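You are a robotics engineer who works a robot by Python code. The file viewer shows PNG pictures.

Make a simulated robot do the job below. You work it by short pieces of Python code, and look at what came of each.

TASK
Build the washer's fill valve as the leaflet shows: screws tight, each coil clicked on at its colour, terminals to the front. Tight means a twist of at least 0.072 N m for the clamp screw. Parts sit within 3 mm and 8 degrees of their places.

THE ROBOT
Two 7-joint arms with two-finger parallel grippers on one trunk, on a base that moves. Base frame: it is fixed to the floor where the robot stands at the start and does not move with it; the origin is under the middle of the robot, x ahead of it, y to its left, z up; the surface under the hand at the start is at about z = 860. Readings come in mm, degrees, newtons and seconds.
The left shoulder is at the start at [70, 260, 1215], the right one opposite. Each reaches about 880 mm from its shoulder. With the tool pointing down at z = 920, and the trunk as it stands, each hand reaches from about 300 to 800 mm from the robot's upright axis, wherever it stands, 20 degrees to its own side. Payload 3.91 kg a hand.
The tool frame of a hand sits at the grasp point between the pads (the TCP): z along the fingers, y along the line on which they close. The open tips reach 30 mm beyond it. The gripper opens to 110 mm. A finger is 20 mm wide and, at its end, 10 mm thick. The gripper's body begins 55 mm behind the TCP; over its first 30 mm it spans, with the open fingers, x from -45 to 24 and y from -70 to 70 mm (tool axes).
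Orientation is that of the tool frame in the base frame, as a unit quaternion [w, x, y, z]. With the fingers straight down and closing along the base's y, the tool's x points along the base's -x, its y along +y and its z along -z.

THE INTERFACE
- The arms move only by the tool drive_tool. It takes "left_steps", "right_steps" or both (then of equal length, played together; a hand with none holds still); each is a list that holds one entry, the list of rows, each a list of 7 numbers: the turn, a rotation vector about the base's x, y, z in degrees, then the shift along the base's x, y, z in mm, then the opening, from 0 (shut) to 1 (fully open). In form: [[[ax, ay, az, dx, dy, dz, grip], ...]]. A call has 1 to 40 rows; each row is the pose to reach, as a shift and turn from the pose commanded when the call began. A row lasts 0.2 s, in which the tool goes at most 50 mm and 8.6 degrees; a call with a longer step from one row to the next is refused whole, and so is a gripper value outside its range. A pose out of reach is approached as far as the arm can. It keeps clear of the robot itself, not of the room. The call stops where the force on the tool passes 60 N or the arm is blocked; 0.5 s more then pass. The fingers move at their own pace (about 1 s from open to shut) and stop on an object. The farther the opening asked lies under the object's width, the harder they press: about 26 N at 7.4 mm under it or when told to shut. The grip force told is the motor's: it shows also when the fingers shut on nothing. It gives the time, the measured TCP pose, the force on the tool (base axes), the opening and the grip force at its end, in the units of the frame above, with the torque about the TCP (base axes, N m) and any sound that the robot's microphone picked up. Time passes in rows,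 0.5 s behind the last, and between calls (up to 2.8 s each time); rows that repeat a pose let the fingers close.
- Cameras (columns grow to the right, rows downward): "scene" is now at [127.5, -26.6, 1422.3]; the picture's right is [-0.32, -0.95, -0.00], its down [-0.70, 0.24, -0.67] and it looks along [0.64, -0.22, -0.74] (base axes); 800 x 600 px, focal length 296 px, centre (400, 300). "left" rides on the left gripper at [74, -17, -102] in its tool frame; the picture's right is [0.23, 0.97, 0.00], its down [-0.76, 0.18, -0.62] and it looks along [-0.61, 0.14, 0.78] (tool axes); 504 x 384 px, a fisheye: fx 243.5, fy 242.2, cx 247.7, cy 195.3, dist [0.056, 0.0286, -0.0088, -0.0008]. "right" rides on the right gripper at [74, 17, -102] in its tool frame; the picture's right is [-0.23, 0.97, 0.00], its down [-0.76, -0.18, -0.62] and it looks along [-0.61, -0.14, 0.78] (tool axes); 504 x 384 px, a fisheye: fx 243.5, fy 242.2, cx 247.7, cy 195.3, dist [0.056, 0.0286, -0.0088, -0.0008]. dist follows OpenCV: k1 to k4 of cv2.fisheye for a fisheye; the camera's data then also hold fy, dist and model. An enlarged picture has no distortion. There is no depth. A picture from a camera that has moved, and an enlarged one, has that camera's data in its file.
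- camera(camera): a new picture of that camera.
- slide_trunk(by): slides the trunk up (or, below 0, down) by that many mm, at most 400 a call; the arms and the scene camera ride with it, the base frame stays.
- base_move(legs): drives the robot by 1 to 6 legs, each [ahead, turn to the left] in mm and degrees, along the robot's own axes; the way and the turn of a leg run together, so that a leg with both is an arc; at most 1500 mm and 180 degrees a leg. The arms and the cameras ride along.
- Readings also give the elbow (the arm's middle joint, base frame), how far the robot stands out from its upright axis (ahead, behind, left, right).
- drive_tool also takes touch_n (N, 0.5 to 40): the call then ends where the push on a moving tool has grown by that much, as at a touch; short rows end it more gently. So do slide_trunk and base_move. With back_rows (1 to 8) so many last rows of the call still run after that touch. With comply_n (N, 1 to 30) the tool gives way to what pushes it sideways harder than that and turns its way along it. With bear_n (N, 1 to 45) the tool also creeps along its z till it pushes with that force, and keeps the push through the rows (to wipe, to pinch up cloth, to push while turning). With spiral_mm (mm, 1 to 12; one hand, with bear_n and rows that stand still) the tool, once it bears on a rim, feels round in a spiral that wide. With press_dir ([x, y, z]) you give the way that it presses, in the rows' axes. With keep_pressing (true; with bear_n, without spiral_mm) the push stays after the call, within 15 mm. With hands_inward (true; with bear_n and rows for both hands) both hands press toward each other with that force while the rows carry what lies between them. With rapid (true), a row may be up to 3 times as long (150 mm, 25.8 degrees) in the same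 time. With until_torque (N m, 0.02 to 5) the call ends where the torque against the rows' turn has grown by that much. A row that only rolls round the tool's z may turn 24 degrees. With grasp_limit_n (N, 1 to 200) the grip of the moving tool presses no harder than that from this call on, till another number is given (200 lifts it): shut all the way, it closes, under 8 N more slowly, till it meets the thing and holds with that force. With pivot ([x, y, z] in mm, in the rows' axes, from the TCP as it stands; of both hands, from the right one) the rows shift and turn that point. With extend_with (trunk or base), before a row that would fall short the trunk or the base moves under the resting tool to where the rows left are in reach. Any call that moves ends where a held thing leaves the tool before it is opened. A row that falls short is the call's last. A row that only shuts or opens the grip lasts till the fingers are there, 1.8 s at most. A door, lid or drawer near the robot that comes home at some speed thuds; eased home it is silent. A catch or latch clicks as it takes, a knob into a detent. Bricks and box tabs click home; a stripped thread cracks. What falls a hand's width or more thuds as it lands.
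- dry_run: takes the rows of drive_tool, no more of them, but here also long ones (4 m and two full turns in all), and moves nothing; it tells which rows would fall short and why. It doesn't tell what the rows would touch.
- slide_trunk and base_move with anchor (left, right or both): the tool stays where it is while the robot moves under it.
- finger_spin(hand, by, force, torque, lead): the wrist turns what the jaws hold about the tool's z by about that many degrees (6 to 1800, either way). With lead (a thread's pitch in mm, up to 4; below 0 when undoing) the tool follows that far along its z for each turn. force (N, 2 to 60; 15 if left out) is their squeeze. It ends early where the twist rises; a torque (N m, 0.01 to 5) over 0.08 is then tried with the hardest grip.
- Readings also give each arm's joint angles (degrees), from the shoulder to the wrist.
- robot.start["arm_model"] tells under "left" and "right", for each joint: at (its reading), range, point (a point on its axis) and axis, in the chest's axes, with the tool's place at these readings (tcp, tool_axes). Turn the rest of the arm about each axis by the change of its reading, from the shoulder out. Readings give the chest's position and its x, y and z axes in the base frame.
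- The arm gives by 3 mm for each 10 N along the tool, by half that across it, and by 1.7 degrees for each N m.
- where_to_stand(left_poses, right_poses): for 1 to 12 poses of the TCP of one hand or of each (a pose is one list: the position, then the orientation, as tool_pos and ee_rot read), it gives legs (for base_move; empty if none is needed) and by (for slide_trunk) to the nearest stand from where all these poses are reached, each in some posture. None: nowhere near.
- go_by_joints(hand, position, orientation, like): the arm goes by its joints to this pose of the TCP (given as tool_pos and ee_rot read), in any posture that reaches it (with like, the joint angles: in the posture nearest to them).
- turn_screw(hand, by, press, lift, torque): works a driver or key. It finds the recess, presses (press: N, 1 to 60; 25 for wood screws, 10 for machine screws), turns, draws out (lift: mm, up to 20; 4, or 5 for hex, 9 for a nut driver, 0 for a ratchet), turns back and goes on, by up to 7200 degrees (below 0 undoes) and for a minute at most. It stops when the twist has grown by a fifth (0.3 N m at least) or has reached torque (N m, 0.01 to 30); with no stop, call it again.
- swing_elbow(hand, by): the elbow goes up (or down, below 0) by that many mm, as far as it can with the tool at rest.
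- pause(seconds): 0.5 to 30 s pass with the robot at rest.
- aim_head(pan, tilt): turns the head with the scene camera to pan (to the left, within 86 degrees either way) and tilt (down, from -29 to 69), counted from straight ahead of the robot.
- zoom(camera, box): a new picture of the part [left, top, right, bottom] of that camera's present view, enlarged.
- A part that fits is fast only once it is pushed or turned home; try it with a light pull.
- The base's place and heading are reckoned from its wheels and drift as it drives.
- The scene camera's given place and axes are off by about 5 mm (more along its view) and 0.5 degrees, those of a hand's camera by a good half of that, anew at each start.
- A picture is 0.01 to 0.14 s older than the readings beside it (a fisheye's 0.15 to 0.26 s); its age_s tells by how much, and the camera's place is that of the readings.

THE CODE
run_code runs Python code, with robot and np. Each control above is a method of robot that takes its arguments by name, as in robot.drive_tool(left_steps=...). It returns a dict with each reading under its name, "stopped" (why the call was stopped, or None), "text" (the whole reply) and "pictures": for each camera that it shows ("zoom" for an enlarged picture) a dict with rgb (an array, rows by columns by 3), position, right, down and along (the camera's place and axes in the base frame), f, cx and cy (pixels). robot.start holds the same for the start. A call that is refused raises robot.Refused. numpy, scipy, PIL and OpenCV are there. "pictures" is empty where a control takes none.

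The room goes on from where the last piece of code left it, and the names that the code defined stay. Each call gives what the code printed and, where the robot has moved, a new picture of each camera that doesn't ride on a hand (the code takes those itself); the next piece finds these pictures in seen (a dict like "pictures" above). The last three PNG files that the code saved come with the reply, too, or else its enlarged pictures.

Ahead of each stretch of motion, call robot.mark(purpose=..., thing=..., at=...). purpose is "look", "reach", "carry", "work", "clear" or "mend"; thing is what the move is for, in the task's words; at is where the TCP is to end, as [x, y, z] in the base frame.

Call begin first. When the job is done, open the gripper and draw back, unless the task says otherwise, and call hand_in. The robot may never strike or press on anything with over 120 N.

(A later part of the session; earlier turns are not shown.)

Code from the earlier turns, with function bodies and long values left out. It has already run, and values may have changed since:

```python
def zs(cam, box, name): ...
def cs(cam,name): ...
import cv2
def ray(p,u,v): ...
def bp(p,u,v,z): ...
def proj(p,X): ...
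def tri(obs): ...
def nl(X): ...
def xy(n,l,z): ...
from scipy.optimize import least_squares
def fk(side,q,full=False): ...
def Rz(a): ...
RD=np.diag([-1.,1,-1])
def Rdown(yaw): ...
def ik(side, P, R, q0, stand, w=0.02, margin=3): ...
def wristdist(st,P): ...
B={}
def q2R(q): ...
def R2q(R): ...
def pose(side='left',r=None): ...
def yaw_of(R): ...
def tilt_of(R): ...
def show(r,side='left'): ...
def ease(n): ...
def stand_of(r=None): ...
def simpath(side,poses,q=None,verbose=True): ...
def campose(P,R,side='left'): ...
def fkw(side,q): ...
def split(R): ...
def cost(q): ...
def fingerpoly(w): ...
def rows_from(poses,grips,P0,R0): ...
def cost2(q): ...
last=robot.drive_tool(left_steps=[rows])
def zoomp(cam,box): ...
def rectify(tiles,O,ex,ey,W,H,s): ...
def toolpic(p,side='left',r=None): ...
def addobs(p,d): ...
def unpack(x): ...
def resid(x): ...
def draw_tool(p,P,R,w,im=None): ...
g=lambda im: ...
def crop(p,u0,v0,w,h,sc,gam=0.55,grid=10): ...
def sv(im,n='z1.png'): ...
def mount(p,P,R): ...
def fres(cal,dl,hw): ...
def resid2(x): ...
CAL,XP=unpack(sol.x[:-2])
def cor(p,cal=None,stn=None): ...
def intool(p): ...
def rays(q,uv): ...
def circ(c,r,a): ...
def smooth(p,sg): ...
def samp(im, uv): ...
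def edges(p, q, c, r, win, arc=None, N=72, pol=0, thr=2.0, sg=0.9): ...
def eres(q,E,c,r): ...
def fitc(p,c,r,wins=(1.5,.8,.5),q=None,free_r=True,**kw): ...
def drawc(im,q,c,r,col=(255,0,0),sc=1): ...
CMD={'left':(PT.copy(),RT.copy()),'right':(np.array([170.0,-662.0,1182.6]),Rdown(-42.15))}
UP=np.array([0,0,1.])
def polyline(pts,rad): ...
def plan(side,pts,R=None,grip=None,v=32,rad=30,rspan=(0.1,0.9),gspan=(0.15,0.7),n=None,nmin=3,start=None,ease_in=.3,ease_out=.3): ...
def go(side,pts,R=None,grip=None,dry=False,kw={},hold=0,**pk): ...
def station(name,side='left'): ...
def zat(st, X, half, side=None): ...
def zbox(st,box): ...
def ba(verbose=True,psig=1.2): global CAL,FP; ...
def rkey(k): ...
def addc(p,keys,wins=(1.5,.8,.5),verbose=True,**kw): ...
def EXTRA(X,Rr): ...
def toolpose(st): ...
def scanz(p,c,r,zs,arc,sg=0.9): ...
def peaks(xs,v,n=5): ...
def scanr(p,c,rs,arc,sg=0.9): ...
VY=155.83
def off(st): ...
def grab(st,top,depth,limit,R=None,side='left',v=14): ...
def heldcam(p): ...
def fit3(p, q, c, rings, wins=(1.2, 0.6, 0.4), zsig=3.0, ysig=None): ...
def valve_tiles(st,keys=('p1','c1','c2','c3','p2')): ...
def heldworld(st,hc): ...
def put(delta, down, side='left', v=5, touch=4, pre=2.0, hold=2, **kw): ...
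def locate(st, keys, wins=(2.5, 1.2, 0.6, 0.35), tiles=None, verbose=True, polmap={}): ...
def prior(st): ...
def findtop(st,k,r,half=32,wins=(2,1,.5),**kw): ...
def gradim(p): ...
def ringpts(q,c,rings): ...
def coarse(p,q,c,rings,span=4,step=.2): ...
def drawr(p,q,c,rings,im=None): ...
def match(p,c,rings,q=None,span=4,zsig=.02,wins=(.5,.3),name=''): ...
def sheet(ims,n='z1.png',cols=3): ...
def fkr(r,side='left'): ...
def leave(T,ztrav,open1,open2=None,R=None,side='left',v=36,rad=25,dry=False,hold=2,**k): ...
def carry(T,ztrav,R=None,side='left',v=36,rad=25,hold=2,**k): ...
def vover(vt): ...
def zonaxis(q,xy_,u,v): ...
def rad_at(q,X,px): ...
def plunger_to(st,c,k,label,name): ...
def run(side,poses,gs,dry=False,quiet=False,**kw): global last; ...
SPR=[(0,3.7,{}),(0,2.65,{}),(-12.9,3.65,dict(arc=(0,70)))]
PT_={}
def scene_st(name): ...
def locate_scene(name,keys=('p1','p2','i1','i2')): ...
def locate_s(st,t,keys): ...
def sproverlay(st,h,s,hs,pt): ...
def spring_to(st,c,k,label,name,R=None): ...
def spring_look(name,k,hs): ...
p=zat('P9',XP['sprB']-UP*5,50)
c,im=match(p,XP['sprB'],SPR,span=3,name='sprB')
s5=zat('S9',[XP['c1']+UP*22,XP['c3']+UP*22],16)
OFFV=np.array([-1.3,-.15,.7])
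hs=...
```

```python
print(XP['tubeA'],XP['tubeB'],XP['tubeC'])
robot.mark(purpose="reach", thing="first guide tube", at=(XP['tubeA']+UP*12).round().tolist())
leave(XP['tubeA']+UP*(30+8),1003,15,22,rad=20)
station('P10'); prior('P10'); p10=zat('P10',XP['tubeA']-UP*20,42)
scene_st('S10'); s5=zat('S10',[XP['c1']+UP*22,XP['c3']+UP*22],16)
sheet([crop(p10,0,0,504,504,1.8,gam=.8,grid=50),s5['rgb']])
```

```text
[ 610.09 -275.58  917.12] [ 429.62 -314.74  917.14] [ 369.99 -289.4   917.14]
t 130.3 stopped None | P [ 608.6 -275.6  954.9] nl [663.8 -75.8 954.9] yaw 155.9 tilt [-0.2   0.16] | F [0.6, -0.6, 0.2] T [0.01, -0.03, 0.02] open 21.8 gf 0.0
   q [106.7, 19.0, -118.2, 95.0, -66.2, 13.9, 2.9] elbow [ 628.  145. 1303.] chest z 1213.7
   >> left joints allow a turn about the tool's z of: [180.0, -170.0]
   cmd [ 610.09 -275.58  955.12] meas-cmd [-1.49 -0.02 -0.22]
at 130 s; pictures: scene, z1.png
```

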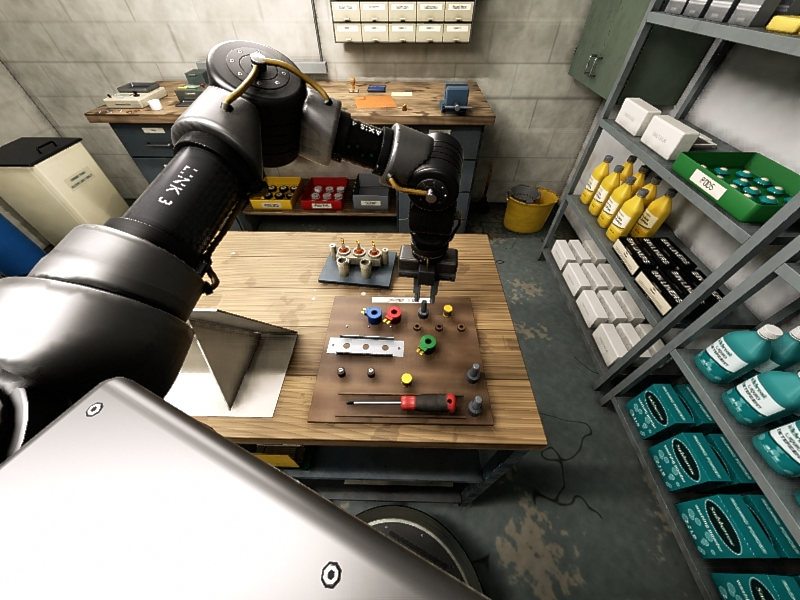

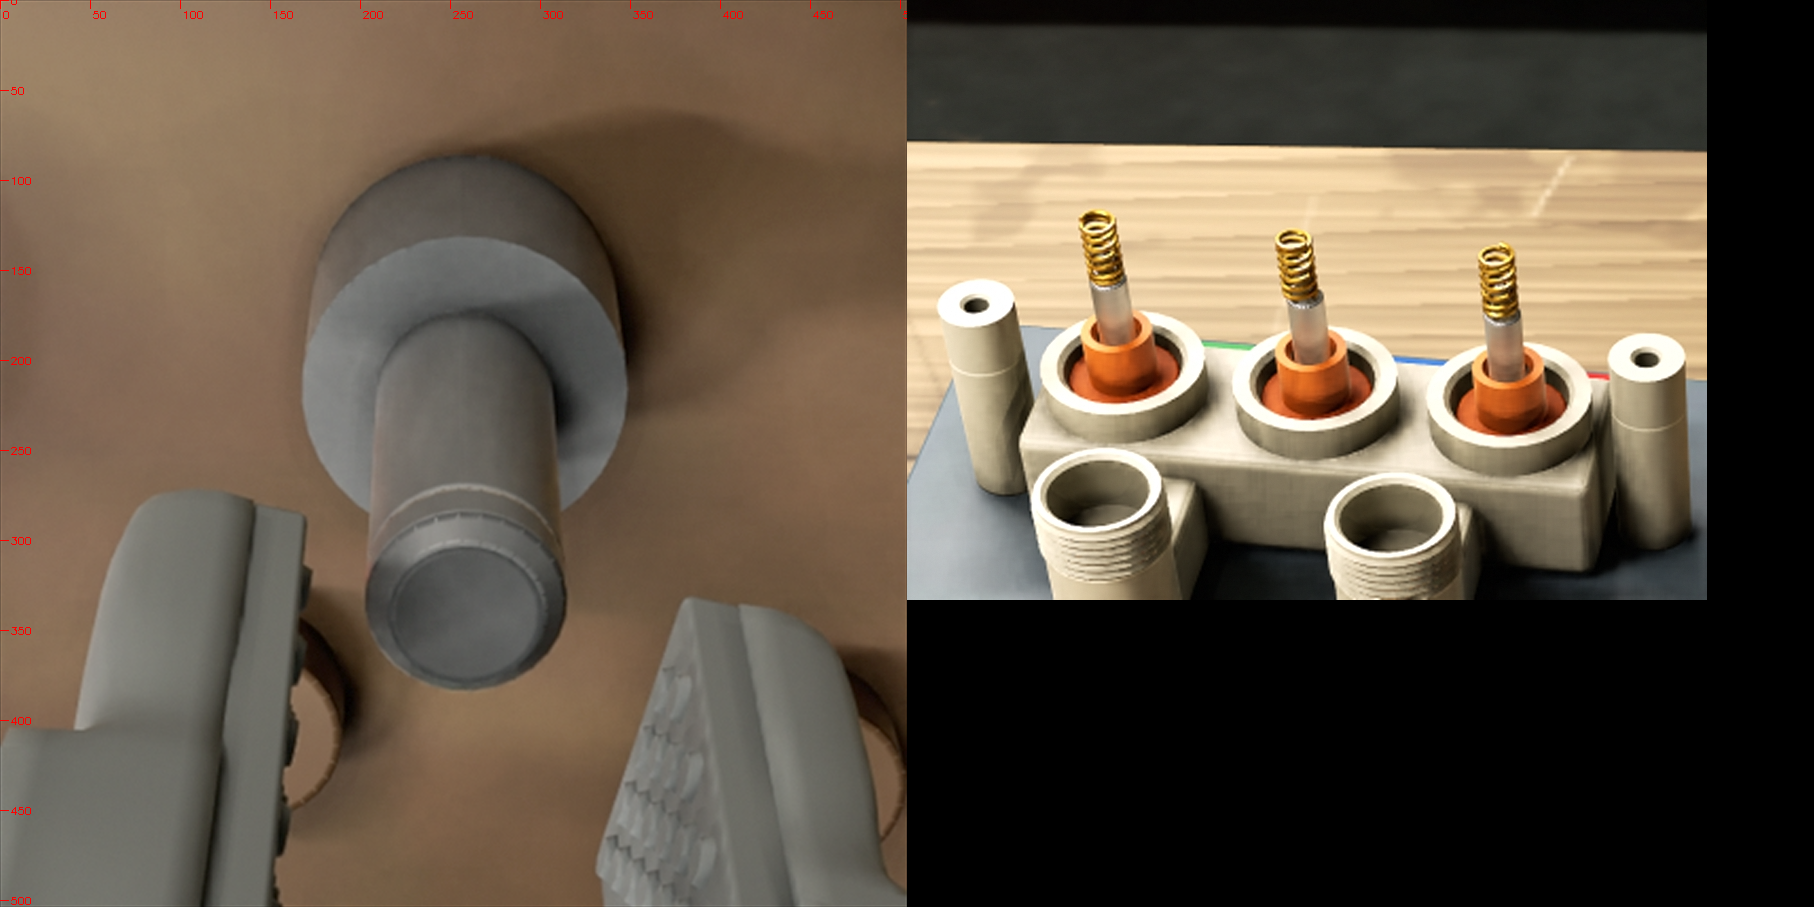

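```python
q=cor(p10)
Xt,res=tri([(q,258.5,340.5),(cor(B['tr']),233.5,111.5)]); print('top',Xt,res,rad_at(q,Xt,38))
f=fitc(p10,bp(q,258,213,885.2),12,wins=(1,.5,.3),arc=(0,130)); print('shoulder',f['c'],f['r'],f['n'],f['rms'])
for z in (884,885,886): 
    f=fitc(p10,bp(q,258,213,z),12,wins=(1,.5,.3),arc=(0,130)); f2=fitc(B['tr'],bp(cor(B['tr']),228,184,z),12,wins=(1,.5),arc=(0,120)); print(z,f['c'],round(f['r'],2),f2['c'],round(f2['r'],2))
f=fitc(p10,bp(q,258.5,333,915.3),6.7,wins=(.6,.3),arc=(180,100)); print('upper',f['c'],f['r'],f['n'],f['rms'])
zs_=np.arange(862,890,.1); print(peaks(zs_,scanz(p10,Xt,12.0,zs_,(0,30))))
zs_=np.arange(880,920,.1); print(peaks(zs_,scanz(p10,Xt,6.7,zs_,(0,30)),7))
locate_scene('S10'); s5=zat('S10',[XP['c1']+UP*30,XP['c3']+UP*30],8)
im=cv2.resize(s5['rgb'],None,fx=2,fy=2,interpolation=cv2.INTER_CUBIC)
for k in ('c1','c2','c3'):
    drawc(im,cor(s5),np.r_[XP[k][:2],943.3],3.7,(255,0,0),2); drawc(im,cor(s5),np.r_[XP[k][:2],915.4],7.5,(0,0,255),2)
sv(im)
```

```text
top [ 610.23 -276.    917.2 ] [0.18322170832749285, 0.18322170832747628] 4.433699996806872
shoulder [ 610.59 -276.36  885.2 ] 12.151629794417547 50 0.22789777406284495
884 [ 610.06 -276.26  884.  ] 12.24 [ 610.56 -276.27  884.  ] 12.21
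885 [ 610.5  -276.34  885.  ] 12.17 [ 609.81 -275.94  885.  ] 12.19
886 [ 610.95 -276.42  886.  ] 12.1 [ 609.05 -275.6   886.  ] 12.16
upper [ 609.86 -276.17  915.3 ] 6.624712407314327 34 0.2568317585418397
[(864.6, -6.4), (865.0, -6.6), (865.4, -6.6), (868.3, 6.1), (883.6, 23.2)]
[(883.4, -9.5), (885.9, 12.5), (912.3, 44.5), (913.2, -44.7), (915.7, 9.4), (916.3, -12.9), (917.2, 32.5)]
S10 [ 0.1  -0.25  0.12 -0.04 -0.04 -0.  ] {'p1': (72, 1.0), 'p2': (72, 1.0), 'i1': (68, 0.97), 'i2': (70, 0.97)}
at 130 s; pictures: z1.png
```

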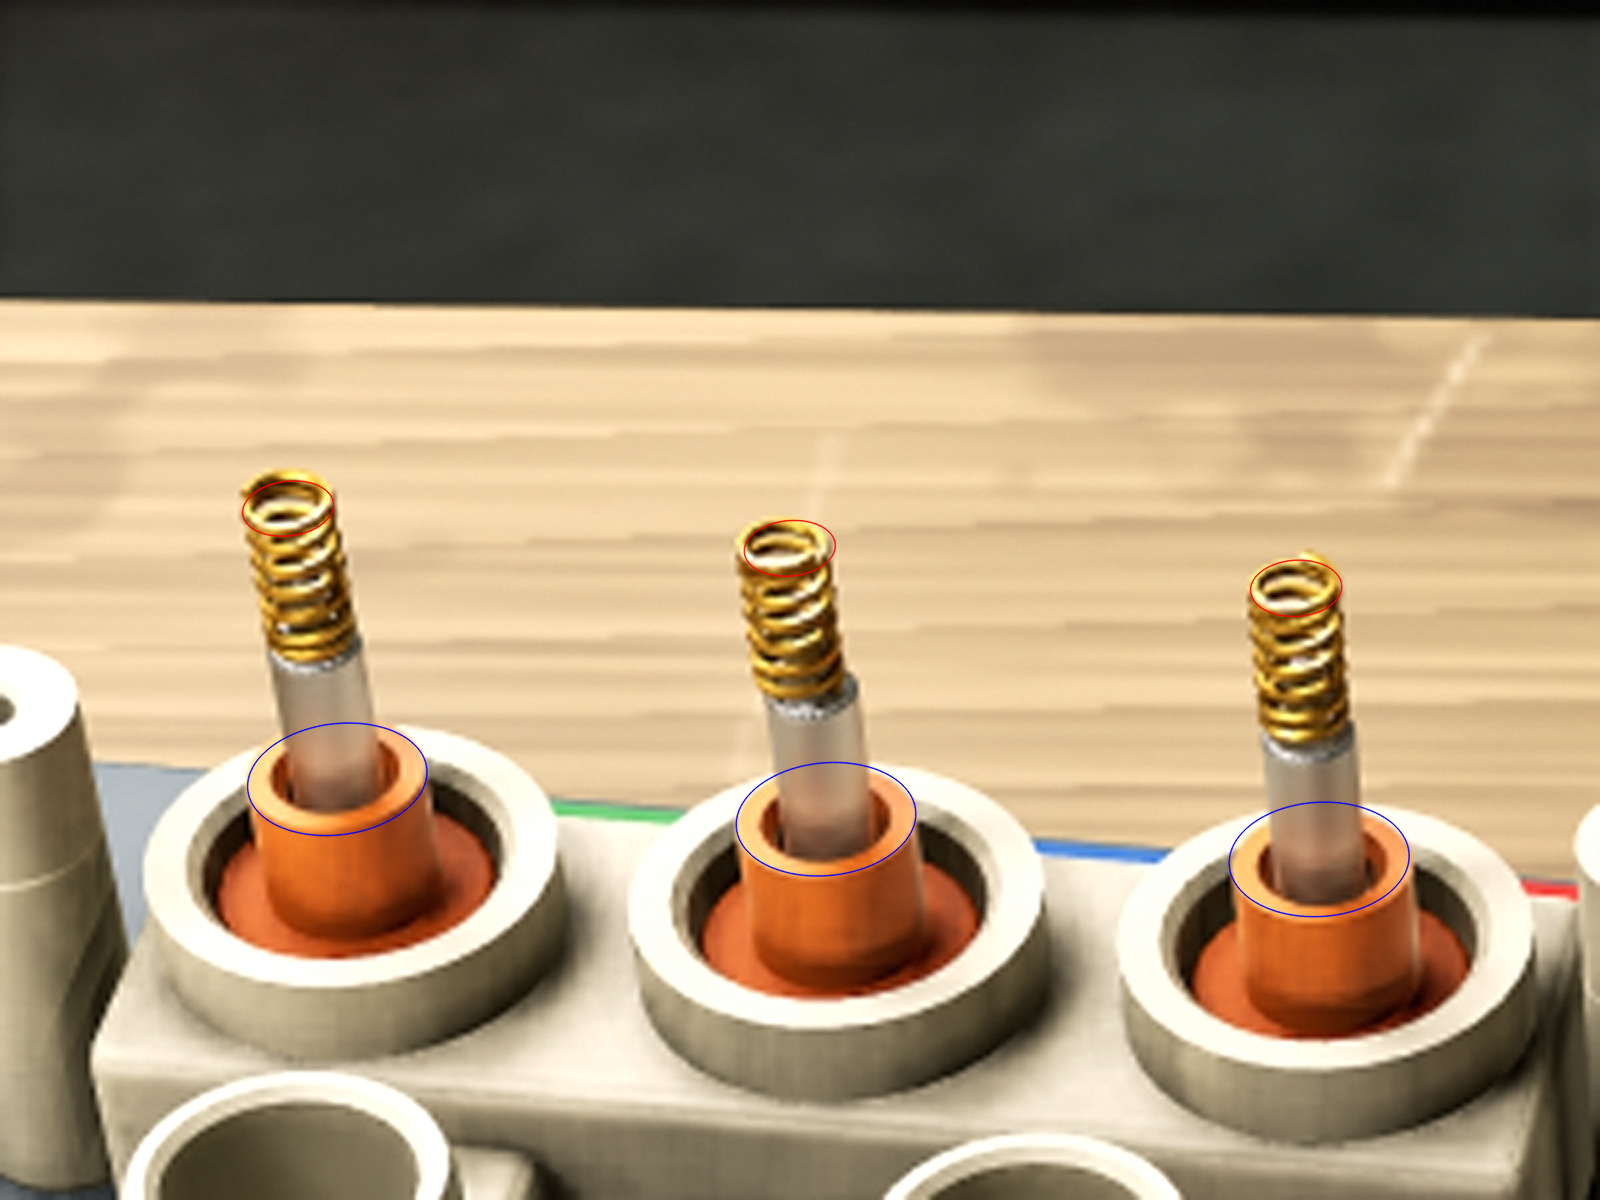

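```python
TUB=[(-32.8,12.2,dict(arc=(0,125))),(-48.8,12.15,dict(arc=(0,60))),(-1.9,6.63,dict(arc=(180,100)))]
TUBH=[(-32.8,12.2,dict(arc=(0,40))),(-48.8,12.15,dict(arc=(0,40))),(-1.9,6.63,dict(arc=(180,60)))]
c,im=match(p10,Xt,TUB,span=1,zsig=.5,name='tubeA')
def tube_to(st,c,k,label,name):
    grab(st,c,18,15,v=16)
    assert 11<last['left_opening']<15
    robot.mark(purpose="carry", thing=label, at=(XP[k]+UP*57).round().tolist())
    T=np.r_[XP[k][:2],948+61]-OFFV
    assert 'every row' in carry(T,1028,dry=True,rad=18)
    carry(T,1028,rad=18)
    station(name); prior(name); vt=locate(name,[x for x in ('p1','c1','c2','c3','p2') if x!=k])
    h=zat(name,CMD['left'][0]-UP*38,42); q=heldcam(h)
    ht,im=match(h,np.array([0,.2,-12.3]),TUBH,q=q,span=2,zsig=.7,name='held tube')
    e=heldworld(name,ht-UP*49)-XP[k]; print('bottom - cup',e)
    locate_scene(name+'s'); s=zat(name+'s',XP[k]+UP*45,16); im2=s['rgb'].copy()
    for dz in (-32.8,-48.8): drawc(im2,cor(s),heldworld(name,ht+UP*dz),12.2,(0,255,0))
    sheet([cv2.resize(im,(600,600)),im2]); sheet(vover(vt),'z2.png',cols=2)
    return ht,e
OFFV=np.array([-.8,-.45,.6])
ht,e=tube_to('P10',c,'c1',"first guide tube over the left plunger",'V21')
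```

```text
tubeA [ 610.71 -276.34  918.52] d [ 0.48 -0.35  1.32] {'n': 106, 'ok': 83, 'rms': 0.64}
t 132.5 stopped None | P [ 609.3 -275.1  929.9] nl [664.3 -75.1 929.9] yaw 155.9 tilt [0.27 0.18] | F [0.1, 0.3, 0.3] T [-0.01, 0.01, 0.0] open 12.4 gf 13.8
   q [103.9, 18.5, -119.0, 93.9, -65.0, 11.3, 2.5] elbow [ 633.  138. 1288.] chest z 1213.7
   >> left joints allow a turn about the tool's z of: [180.0, -170.0]
   cmd [ 611.53 -276.3   930.2 ] meas-cmd [-2.23  1.2  -0.3 ]
dry: every row is in reach
t 136.4 stopped None | P [ 858.  -134.6 1009. ] nl [ 858.   134.9 1009. ] yaw 155.9 tilt [ 0.11 -0.02] | F [-0.8, -0.6, 0.5] T [0.04, -0.01, -0.04] open 12.4 gf 14.0
   q [110.5, 30.8, -134.4, 56.9, -70.7, 32.6, -47.2] elbow [ 631.  228. 1312.] chest z 1213.3
   >> left joints allow a turn about the tool's z of: [130.0, -230.0]
   cmd [ 858.07 -134.2  1008.4 ] meas-cmd [-0.07 -0.4   0.6 ]
V21 stn [-0.97 -1.   -2.24  0.05 -0.2  -0.13] {'p1': (71, 0.99), 'c2': (69, 0.96), 'c3': (71, 0.93), 'p2': (72, 0.99)} off [-0.45 -0.02  0.9 ] yaw 155.82 tilt [0.05 0.18]
held tube [ -0.02   0.31 -12.26] d [-0.02  0.11  0.04] {'n': 52, 'ok': 28, 'rms': 0.75}
bottom - cup [ 0.3   0.33 40.56]
V21s [ 0.2  -0.01  0.02 -0.02 -0.05  0.  ] {'p1': (72, 1.0), 'p2': (72, 1.0), 'i1': (70, 0.96), 'i2': (70, 0.93)}
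at 136 s; pictures: scene, z1.png, z2.png
```

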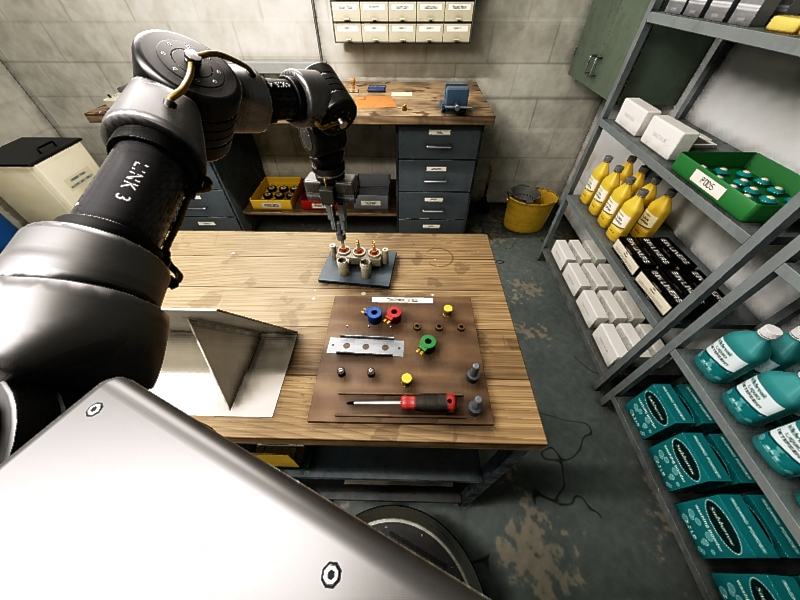

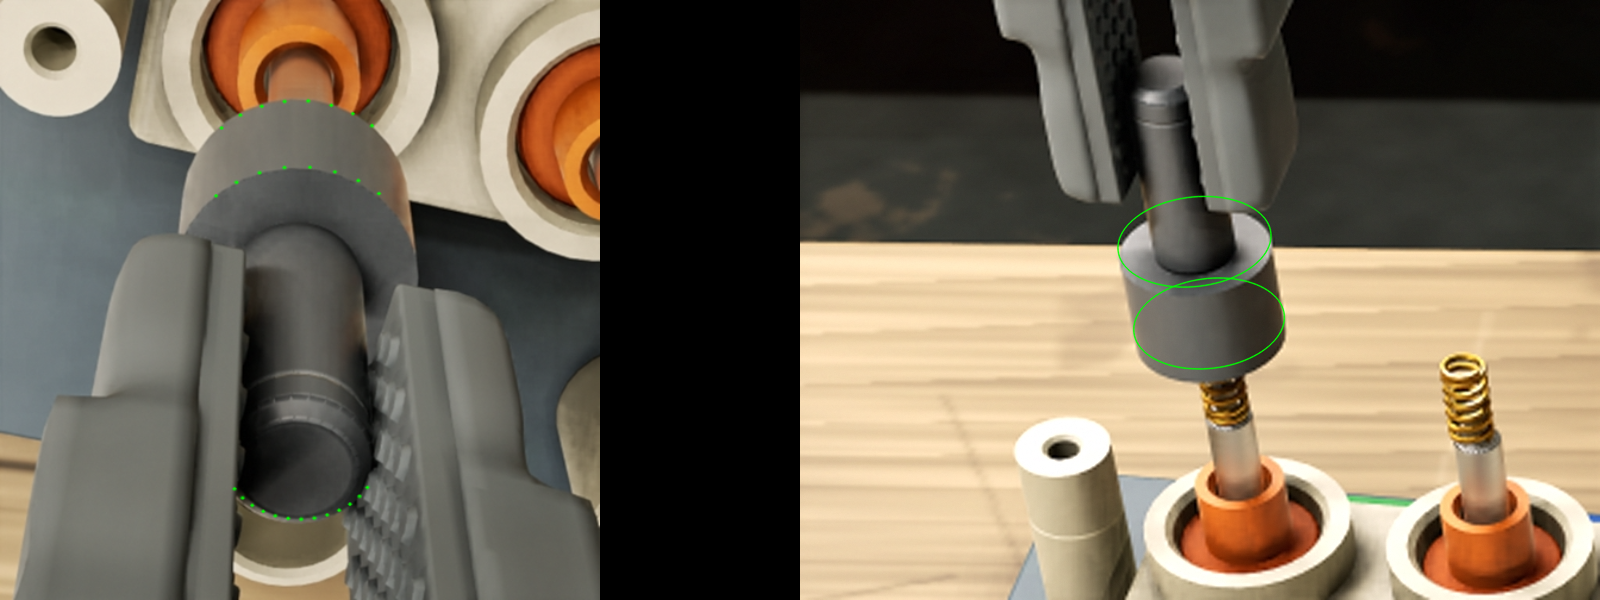

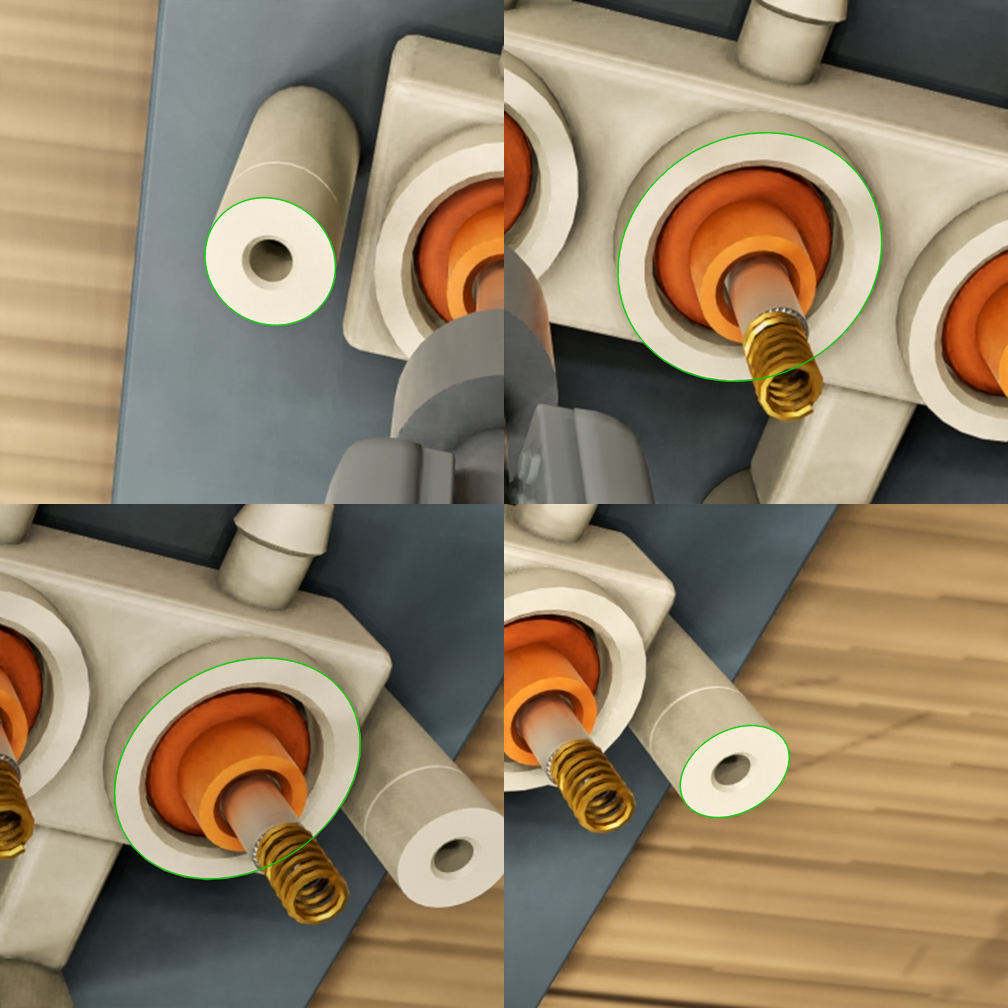

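```python
def fit2(views,c,wins=(1.5,.8,.4)):
    # views: list of (pic, rings); world frame, free centre
    c=np.array(c,float); c0=c.copy()
    for w in wins:
        L=[(cor(p),edges(p,cor(p),c+UP*dz,r,w,**kw),dz,r) for p,rings in views for dz,r,kw in rings]
        L=[x for x in L if len(x[1])]
        f=lambda x:np.r_[np.concatenate([eres(q,E,x+UP*dz,r) for q,E,dz,r in L]),(x-c0)/10]
        s=least_squares(f,c,loss='cauchy',f_scale=max(.5,w*2)); c=s.x
    return c,[(len(E),round(float(np.median(abs(eres(q,E,c+UP*dz,r)))),2)) for q,E,dz,r in L]
def tube_fit(name,k,ht):
    h=zat(name,CMD['left'][0]-UP*48,34); s=zat(name+'s',heldworld(name,ht-UP*40),11); out=[]
    for dz,r_ in ((-33.8,12.2),(-50,12.15)):
        c,info=fit2([(h,[(0,r_,dict(arc=(0,50),N=120,thr=1))]),(s,[(0,r_,dict(arc=(0,75),thr=1))])],heldworld(name,ht+UP*dz)+np.array([-.5,.2,0]))
        print(dz,c-XP[k],info,'in hand',RD@(toolpose(name)[1].T@(c-toolpose(name)[0]))); out.append(c)
    im=h['rgb'].copy(); im2=s['rgb'].copy()
    for c in out: drawc(im,cor(h),c,12.2,(0,255,0)); drawc(im2,cor(s),c,12.2,(0,255,0))
    sheet([cv2.resize(im,(600,600)),im2]); return out
sh,bo=tube_fit('V21','c1',ht)
```

```text
-33.8 [-0.43  0.64 55.43] [(33, 0.19), (29, 0.62)] in hand [  0.77   0.28 -46.39]
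-50 [-0.42  0.64 38.53] [(33, 0.28), (28, 0.52)] in hand [  0.76   0.33 -63.29]
at 136 s; pictures: z1.png
```

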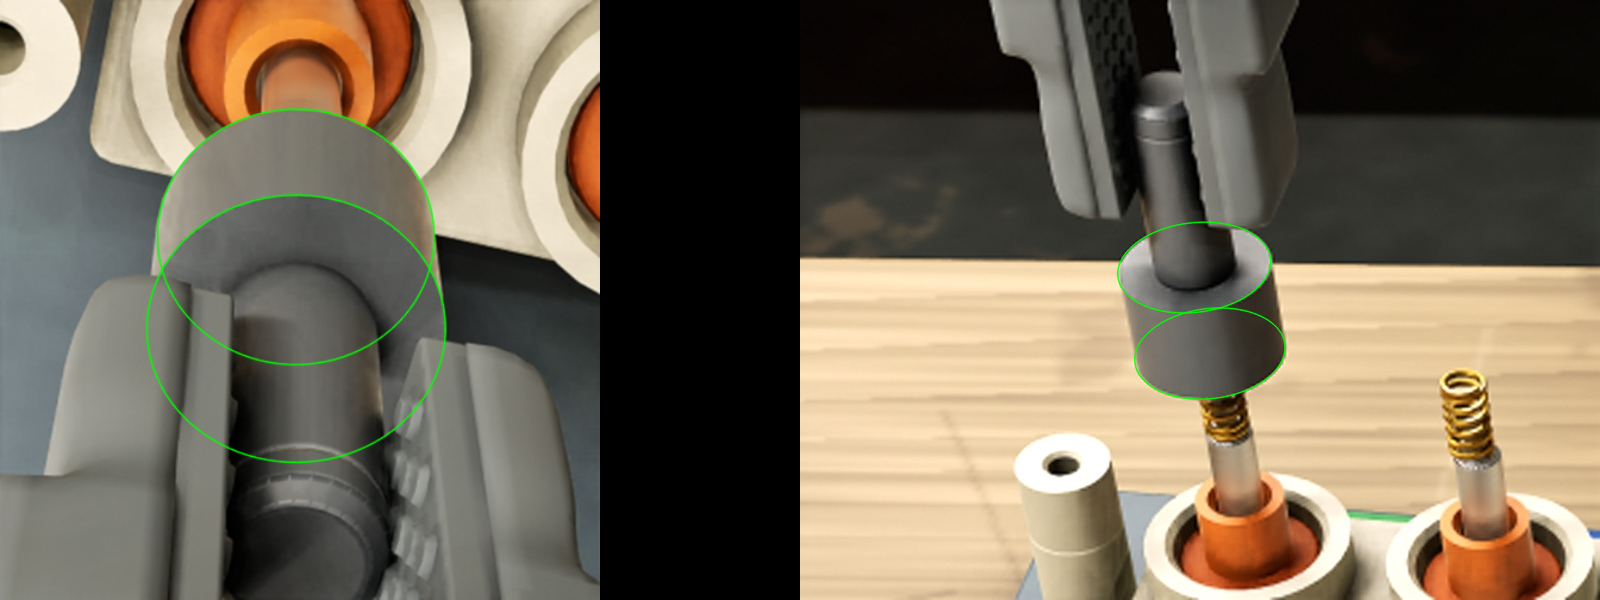

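```python
def inhand(name,X): P,R=toolpose(name); return RD@(R.T@(X-P))
hb=inhand('V21',bo)
put([.5,-.5],42.4,v=3.6,pre=6,touch=5)
station('V22'); prior('V22'); vt=locate('V22',('p1','c2','c3','p2'))
print('bottom - cup',heldworld('V22',hb)-XP['c1'])
h=zat('V22',CMD['left'][0]-UP*45,42); locate_scene('V22s'); s=zat('V22s',XP['c1']+UP*20,14)
sheet([cv2.resize(h['rgb'],(600,600)),s['rgb']])
```

```text
t 141.0 stopped None | P [ 858.8 -135.7  966.6] nl [859.1 134.1 966.6] yaw 155.9 tilt [ 0. -0.] | F [0.2, -0.1, 0.2] T [-0.01, 0.01, 0.03] open 12.4 gf 14.1
   q [104.8, 31.8, -130.2, 55.6, -69.5, 28.2, -47.5] elbow [ 637.  229. 1279.] chest z 1215.5
   >> left joints allow a turn about the tool's z of: [130.0, -230.0]
   cmd [ 858.57 -134.7   966.  ] meas-cmd [ 0.23 -1.    0.6 ]
V22 stn [ 0.23  0.41  0.31 -0.02 -0.01 -0.07] {'p1': (71, 0.99), 'c2': (69, 0.97), 'c3': (71, 0.96), 'p2': (72, 1.0)} off [-0.69 -0.21  0.73] yaw 155.80 tilt [0.01 0.09]
bottom - cup [-0.2  -0.15 -4.04]
V22s [ 0.31  0.24  0.12 -0.   -0.05  0.  ] {'p1': (72, 1.0), 'p2': (72, 1.0), 'i1': (70, 0.94), 'i2': (70, 0.83)}
at 141 s; pictures: scene, z1.png
```

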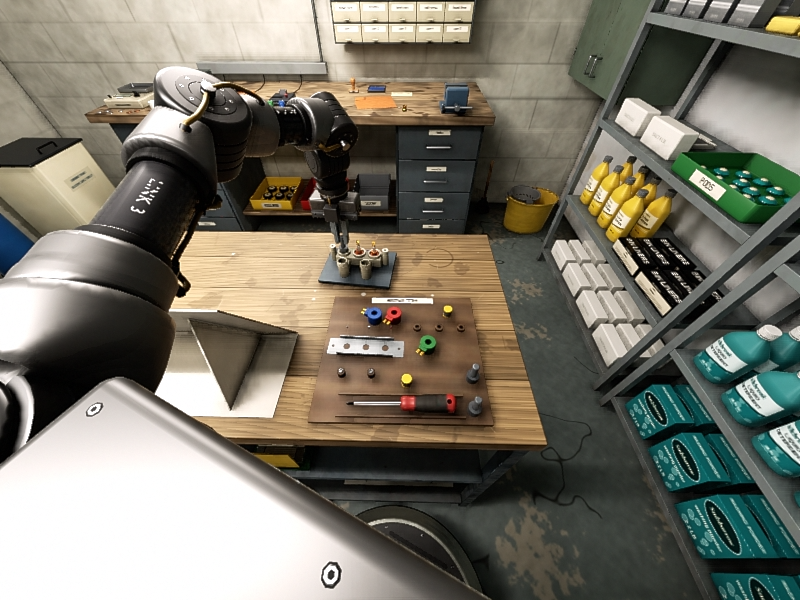

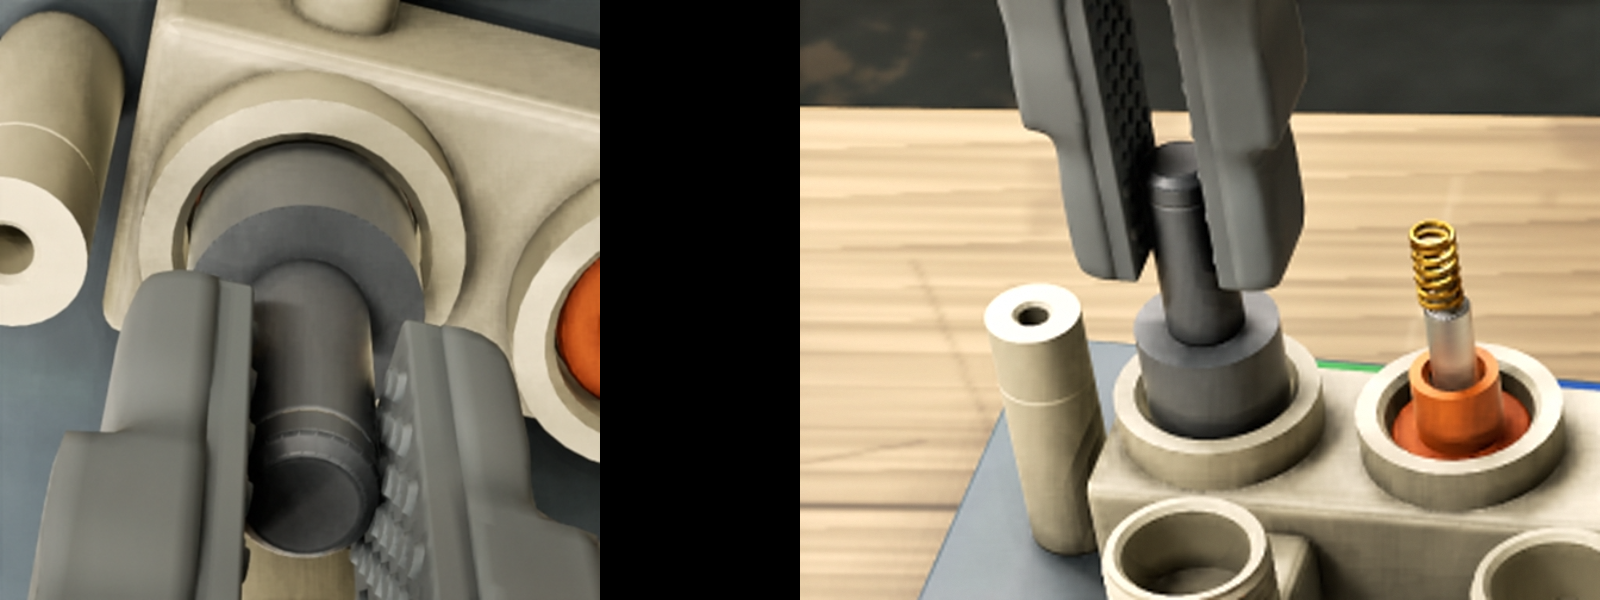

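```python
TUB=[(-33,12.2,dict(arc=(0,125))),(-50,12.15,dict(arc=(0,60))),(-2.0,6.63,dict(arc=(180,100)))]
print(match(p10,np.r_[Xt[:2],918.2],TUB,span=1,zsig=.02,name='refA')[0])
for k in ('tubeB','tubeC'): XP[k][2]=918.2
robot.mark(purpose="reach", thing="second guide tube", at=(XP['tubeB']+UP*12).round().tolist())
leave(XP['tubeB']+UP*(30+8),1008,21,22,rad=18)
station('P11'); prior('P11'); p=zat('P11',XP['tubeB']-UP*20,42)
c,im=match(p,XP['tubeB'],TUB,span=3,zsig=.3,name='tubeB'); sv(im)
```

```text
refA [ 610.53 -276.34  918.2 ] d [ 0.31 -0.34  0.  ] {'n': 112, 'ok': 99, 'rms': 0.53}
[ 610.53 -276.34  918.2 ]
t 147.0 stopped None | P [ 429.3 -315.1  955.4] nl [ 505.2 -168.3  955.4] yaw 155.9 tilt [ 0. -0.] | F [0.0, 0.4, 0.2] T [-0.01, 0.01, 0.01] open 21.5 gf 0.0
   q [105.6, 1.7, -109.8, 106.9, -67.2, 9.5, 32.3] elbow [ 594.   37. 1304.] chest z 1215.2
   >> left joints allow a turn about the tool's z of: [210.0, -140.0]
   cmd [ 429.62 -314.74  956.2 ] meas-cmd [-0.32 -0.36 -0.8 ]
tubeB [ 429.82 -315.25  918.54] d [ 0.2  -0.51  0.34] {'n': 107, 'ok': 106, 'rms': 0.45}
at 147 s; pictures: scene, z1.png
```

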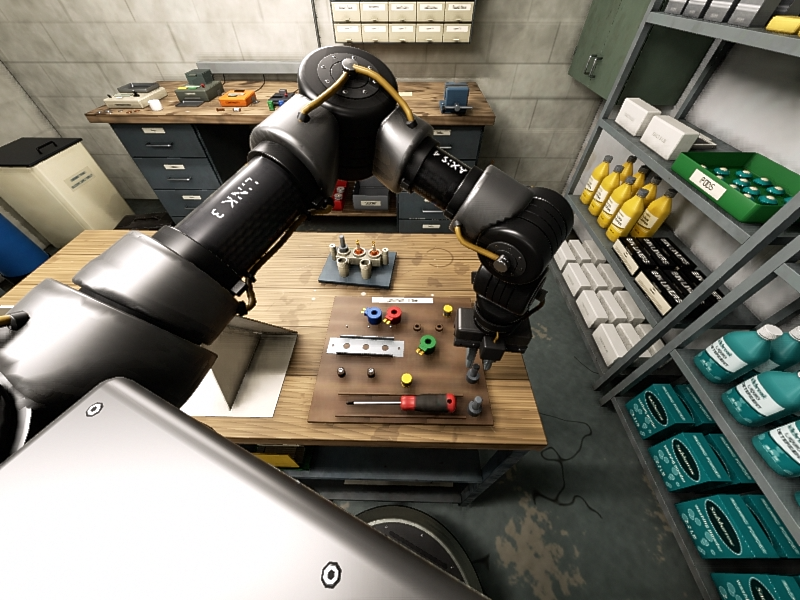

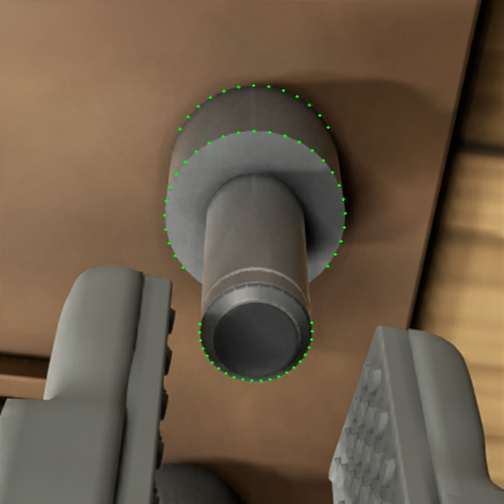

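```python
TUBH=[(-33,12.2,dict(arc=(0,40))),(-50,12.15,dict(arc=(0,40))),(-2.0,6.63,dict(arc=(180,60)))]
def tube_to(st,c,k,label,name):
    grab(st,c,18,15,v=16)
    assert 11<last['left_opening']<15
    robot.mark(purpose="carry", thing=label, at=(XP[k]+UP*58).round().tolist())
    T=np.r_[XP[k][:2],948.5+62.5]-OFFV
    assert 'every row' in carry(T,1032,dry=True,rad=18)
    carry(T,1032,rad=18)
    station(name); prior(name); vt=locate(name,[x for x in ('p1','c1','c2','c3','p2') if x!=k])
    h=zat(name,CMD['left'][0]-UP*38,42); q=heldcam(h)
    ht,im=match(h,np.array([0,.3,-12.6]),TUBH,q=q,span=2,zsig=.3,name='held tube')
    locate_scene(name+'s'); sh,bo=tube_fit(name,k,ht)
    sheet(vover(vt),'z2.png',cols=2)
    return inhand(name,bo),bo-XP[k]
hb,e=tube_to('P11',c,'c2',"second guide tube over the middle plunger",'V23')
```

```text
t 149.2 stopped None | P [ 430.7 -314.5  932.2] nl [ 506.4 -167.3  932.2] yaw 155.9 tilt [0.02 0.11] | F [-0.3, -0.1, 0.6] T [-0.03, 0.01, -0.02] open 12.8 gf 13.1
   q [102.8, 1.3, -111.5, 105.8, -66.4, 6.8, 31.4] elbow [ 597.   33. 1290.] chest z 1215.2
   >> left joints allow a turn about the tool's z of: [210.0, -140.0]
   cmd [ 430.25 -315.    930.61] meas-cmd [0.45 0.5  1.59]
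dry: every row is in reach
t 154.5 stopped None | P [ 840.2 -172.1 1010. ] nl [ 852.5   93.7 1010. ] yaw 155.9 tilt [ 0.11 -0.02] | F [0.4, 0.4, 0.1] T [0.02, 0.02, -0.01] open 12.8 gf 12.9
   q [109.8, 26.5, -133.4, 55.8, -70.8, 33.4, -43.7] elbow [ 631.  200. 1310.] chest z 1214.7
   >> left joints allow a turn about the tool's z of: [130.0, -220.0]
   cmd [ 840.79 -172.49 1010.4 ] meas-cmd [-0.59  0.39 -0.4 ]
V23 stn [-0.08 -0.28  0.85  0.1   0.06 -0.01] {'p1': (72, 0.99), 'c1': (64, 0.92), 'c3': (69, 0.97), 'p2': (71, 0.99)} off [-0.89 -0.19 -0.19] yaw 155.83 tilt [ 0.1  -0.02]
held tube [  0.1   -0.05 -12.61] d [ 0.1  -0.35 -0.01] {'n': 49, 'ok': 36, 'rms': 0.6}
V23s [ 0.17 -0.18  0.08 -0.03 -0.04 -0.  ] {'p1': (72, 1.0), 'p2': (72, 1.0), 'i1': (68, 0.99), 'i2': (67, 0.9)}
-33.8 [-0.07  0.37 57.05] [(33, 0.11), (28, 0.18)] in hand [  0.12  -0.09 -45.66]
-50 [ 0.02  0.46 40.19] [(33, 0.17), (30, 0.2)] in hand [  0.1   -0.21 -62.52]
at 155 s; pictures: scene, z1.png, z2.png
```

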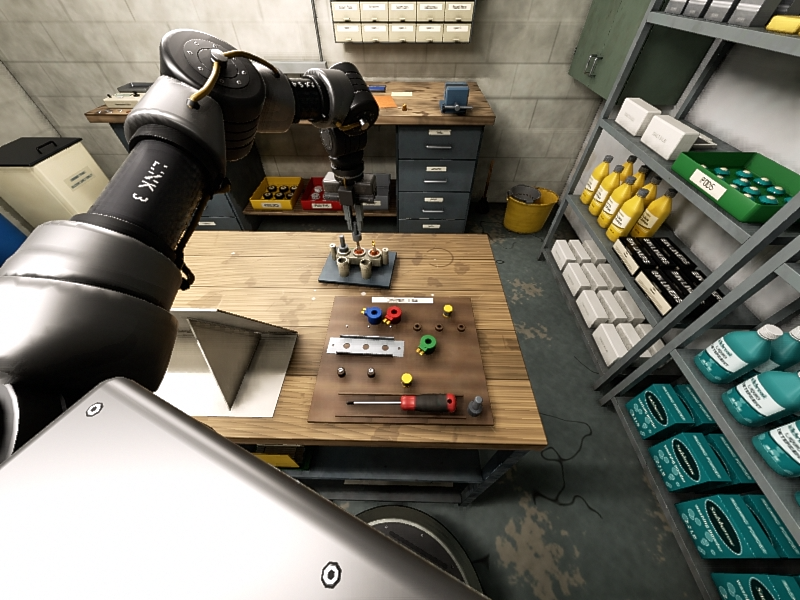

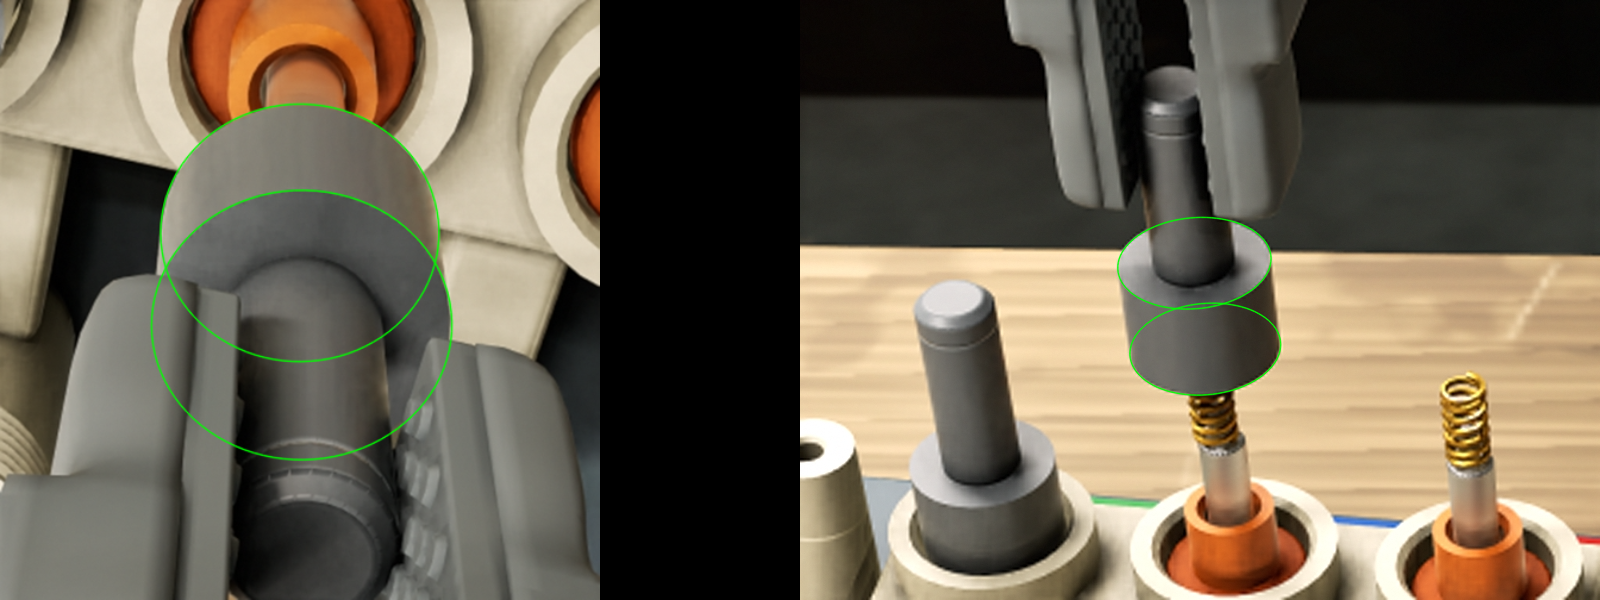

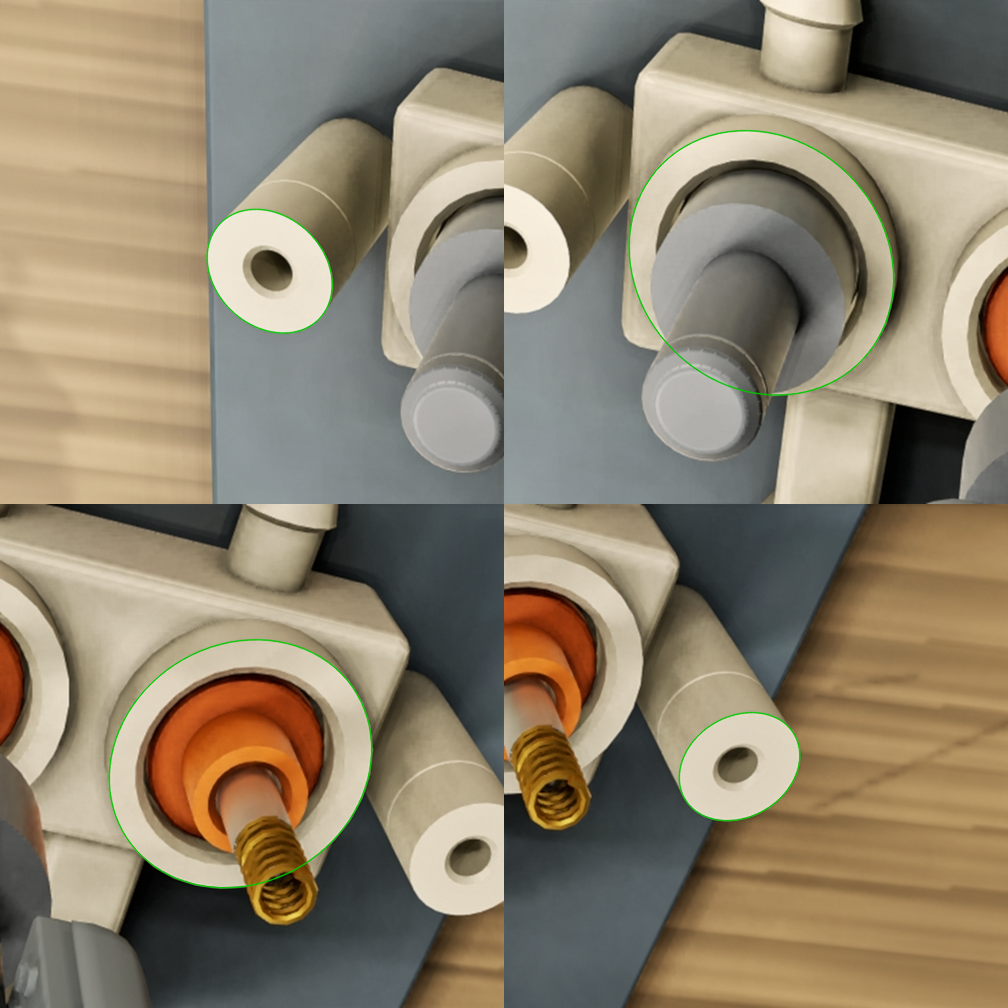

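```python
put([0,-.1],44.7,v=3.6,pre=6,touch=5)
station('V24'); prior('V24'); vt=locate('V24',('p1','c1','c3','p2'))
ee=heldworld('V24',hb)-XP['c2']; print('bottom - cup',ee)
h=zat('V24',CMD['left'][0]-UP*45,42); sv(h['rgb'],'z2.png')
assert last['stopped'] is None and ee[2]<-3.3 and abs(last['left_force'][2])<6
robot.mark(purpose="reach", thing="third guide tube", at=(XP['tubeC']+UP*12).round().tolist())
assert 'every' in leave(XP['tubeC']+UP*(30+8),1008,21,22,rad=18,dry=True)
leave(XP['tubeC']+UP*(30+8),1008,21,22,rad=18)
station('P12'); prior('P12'); p=zat('P12',XP['tubeC']-UP*20,42)
c,im=match(p,XP['tubeC'],TUB,span=3,zsig=.3,name='tubeC'); sv(im)
```

```text
t 159.3 stopped None | P [ 840.  -173.9  966.3] nl [852.9  92.  966.3] yaw 155.9 tilt [0.14 0.09] | F [0.8, 0.1, 1.6] T [0.0, 0.0, 0.0] open 12.8 gf 13.1
   q [104.0, 27.6, -129.1, 55.0, -69.5, 28.3, -43.7] elbow [ 636.  200. 1280.] chest z 1216.6
   >> left joints allow a turn about the tool's z of: [140.0, -220.0]
   cmd [ 840.79 -172.59  965.7 ] meas-cmd [-0.79 -1.31  0.6 ]
V24 stn [ 0.43 -0.29  0.01 -0.06  0.07  0.06] {'p1': (72, 1.0), 'c1': (55, 0.98), 'c3': (71, 0.73), 'p2': (71, 0.99)} off [-1.14 -0.93  0.87] yaw 155.81 tilt [ 0.11 -0.  ]
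bottom - cup [-0.23 -0.36 -3.45]
dry: every row is in reach
t 165.5 stopped None | P [ 369.8 -290.6  956.5] nl [ 441.1 -163.3  956.5] yaw 156.0 tilt [0.25 0.06] | F [0.3, -0.5, -0.1] T [0.0, 0.0, 0.01] open 21.5 gf 0.1
   q [106.5, -3.1, -107.7, 116.0, -66.4, 7.0, 46.0] elbow [ 576.    7. 1312.] chest z 1215.1
   >> left joints allow a turn about the tool's z of: [220.0, -120.0]
   cmd [ 369.99 -289.4   956.2 ] meas-cmd [-0.19 -1.2   0.3 ]
tubeC [ 370.59 -290.64  917.99] d [ 0.59 -1.23 -0.21] {'n': 108, 'ok': 105, 'rms': 0.47}
at 166 s; pictures: scene, z2.png, z1.png
```

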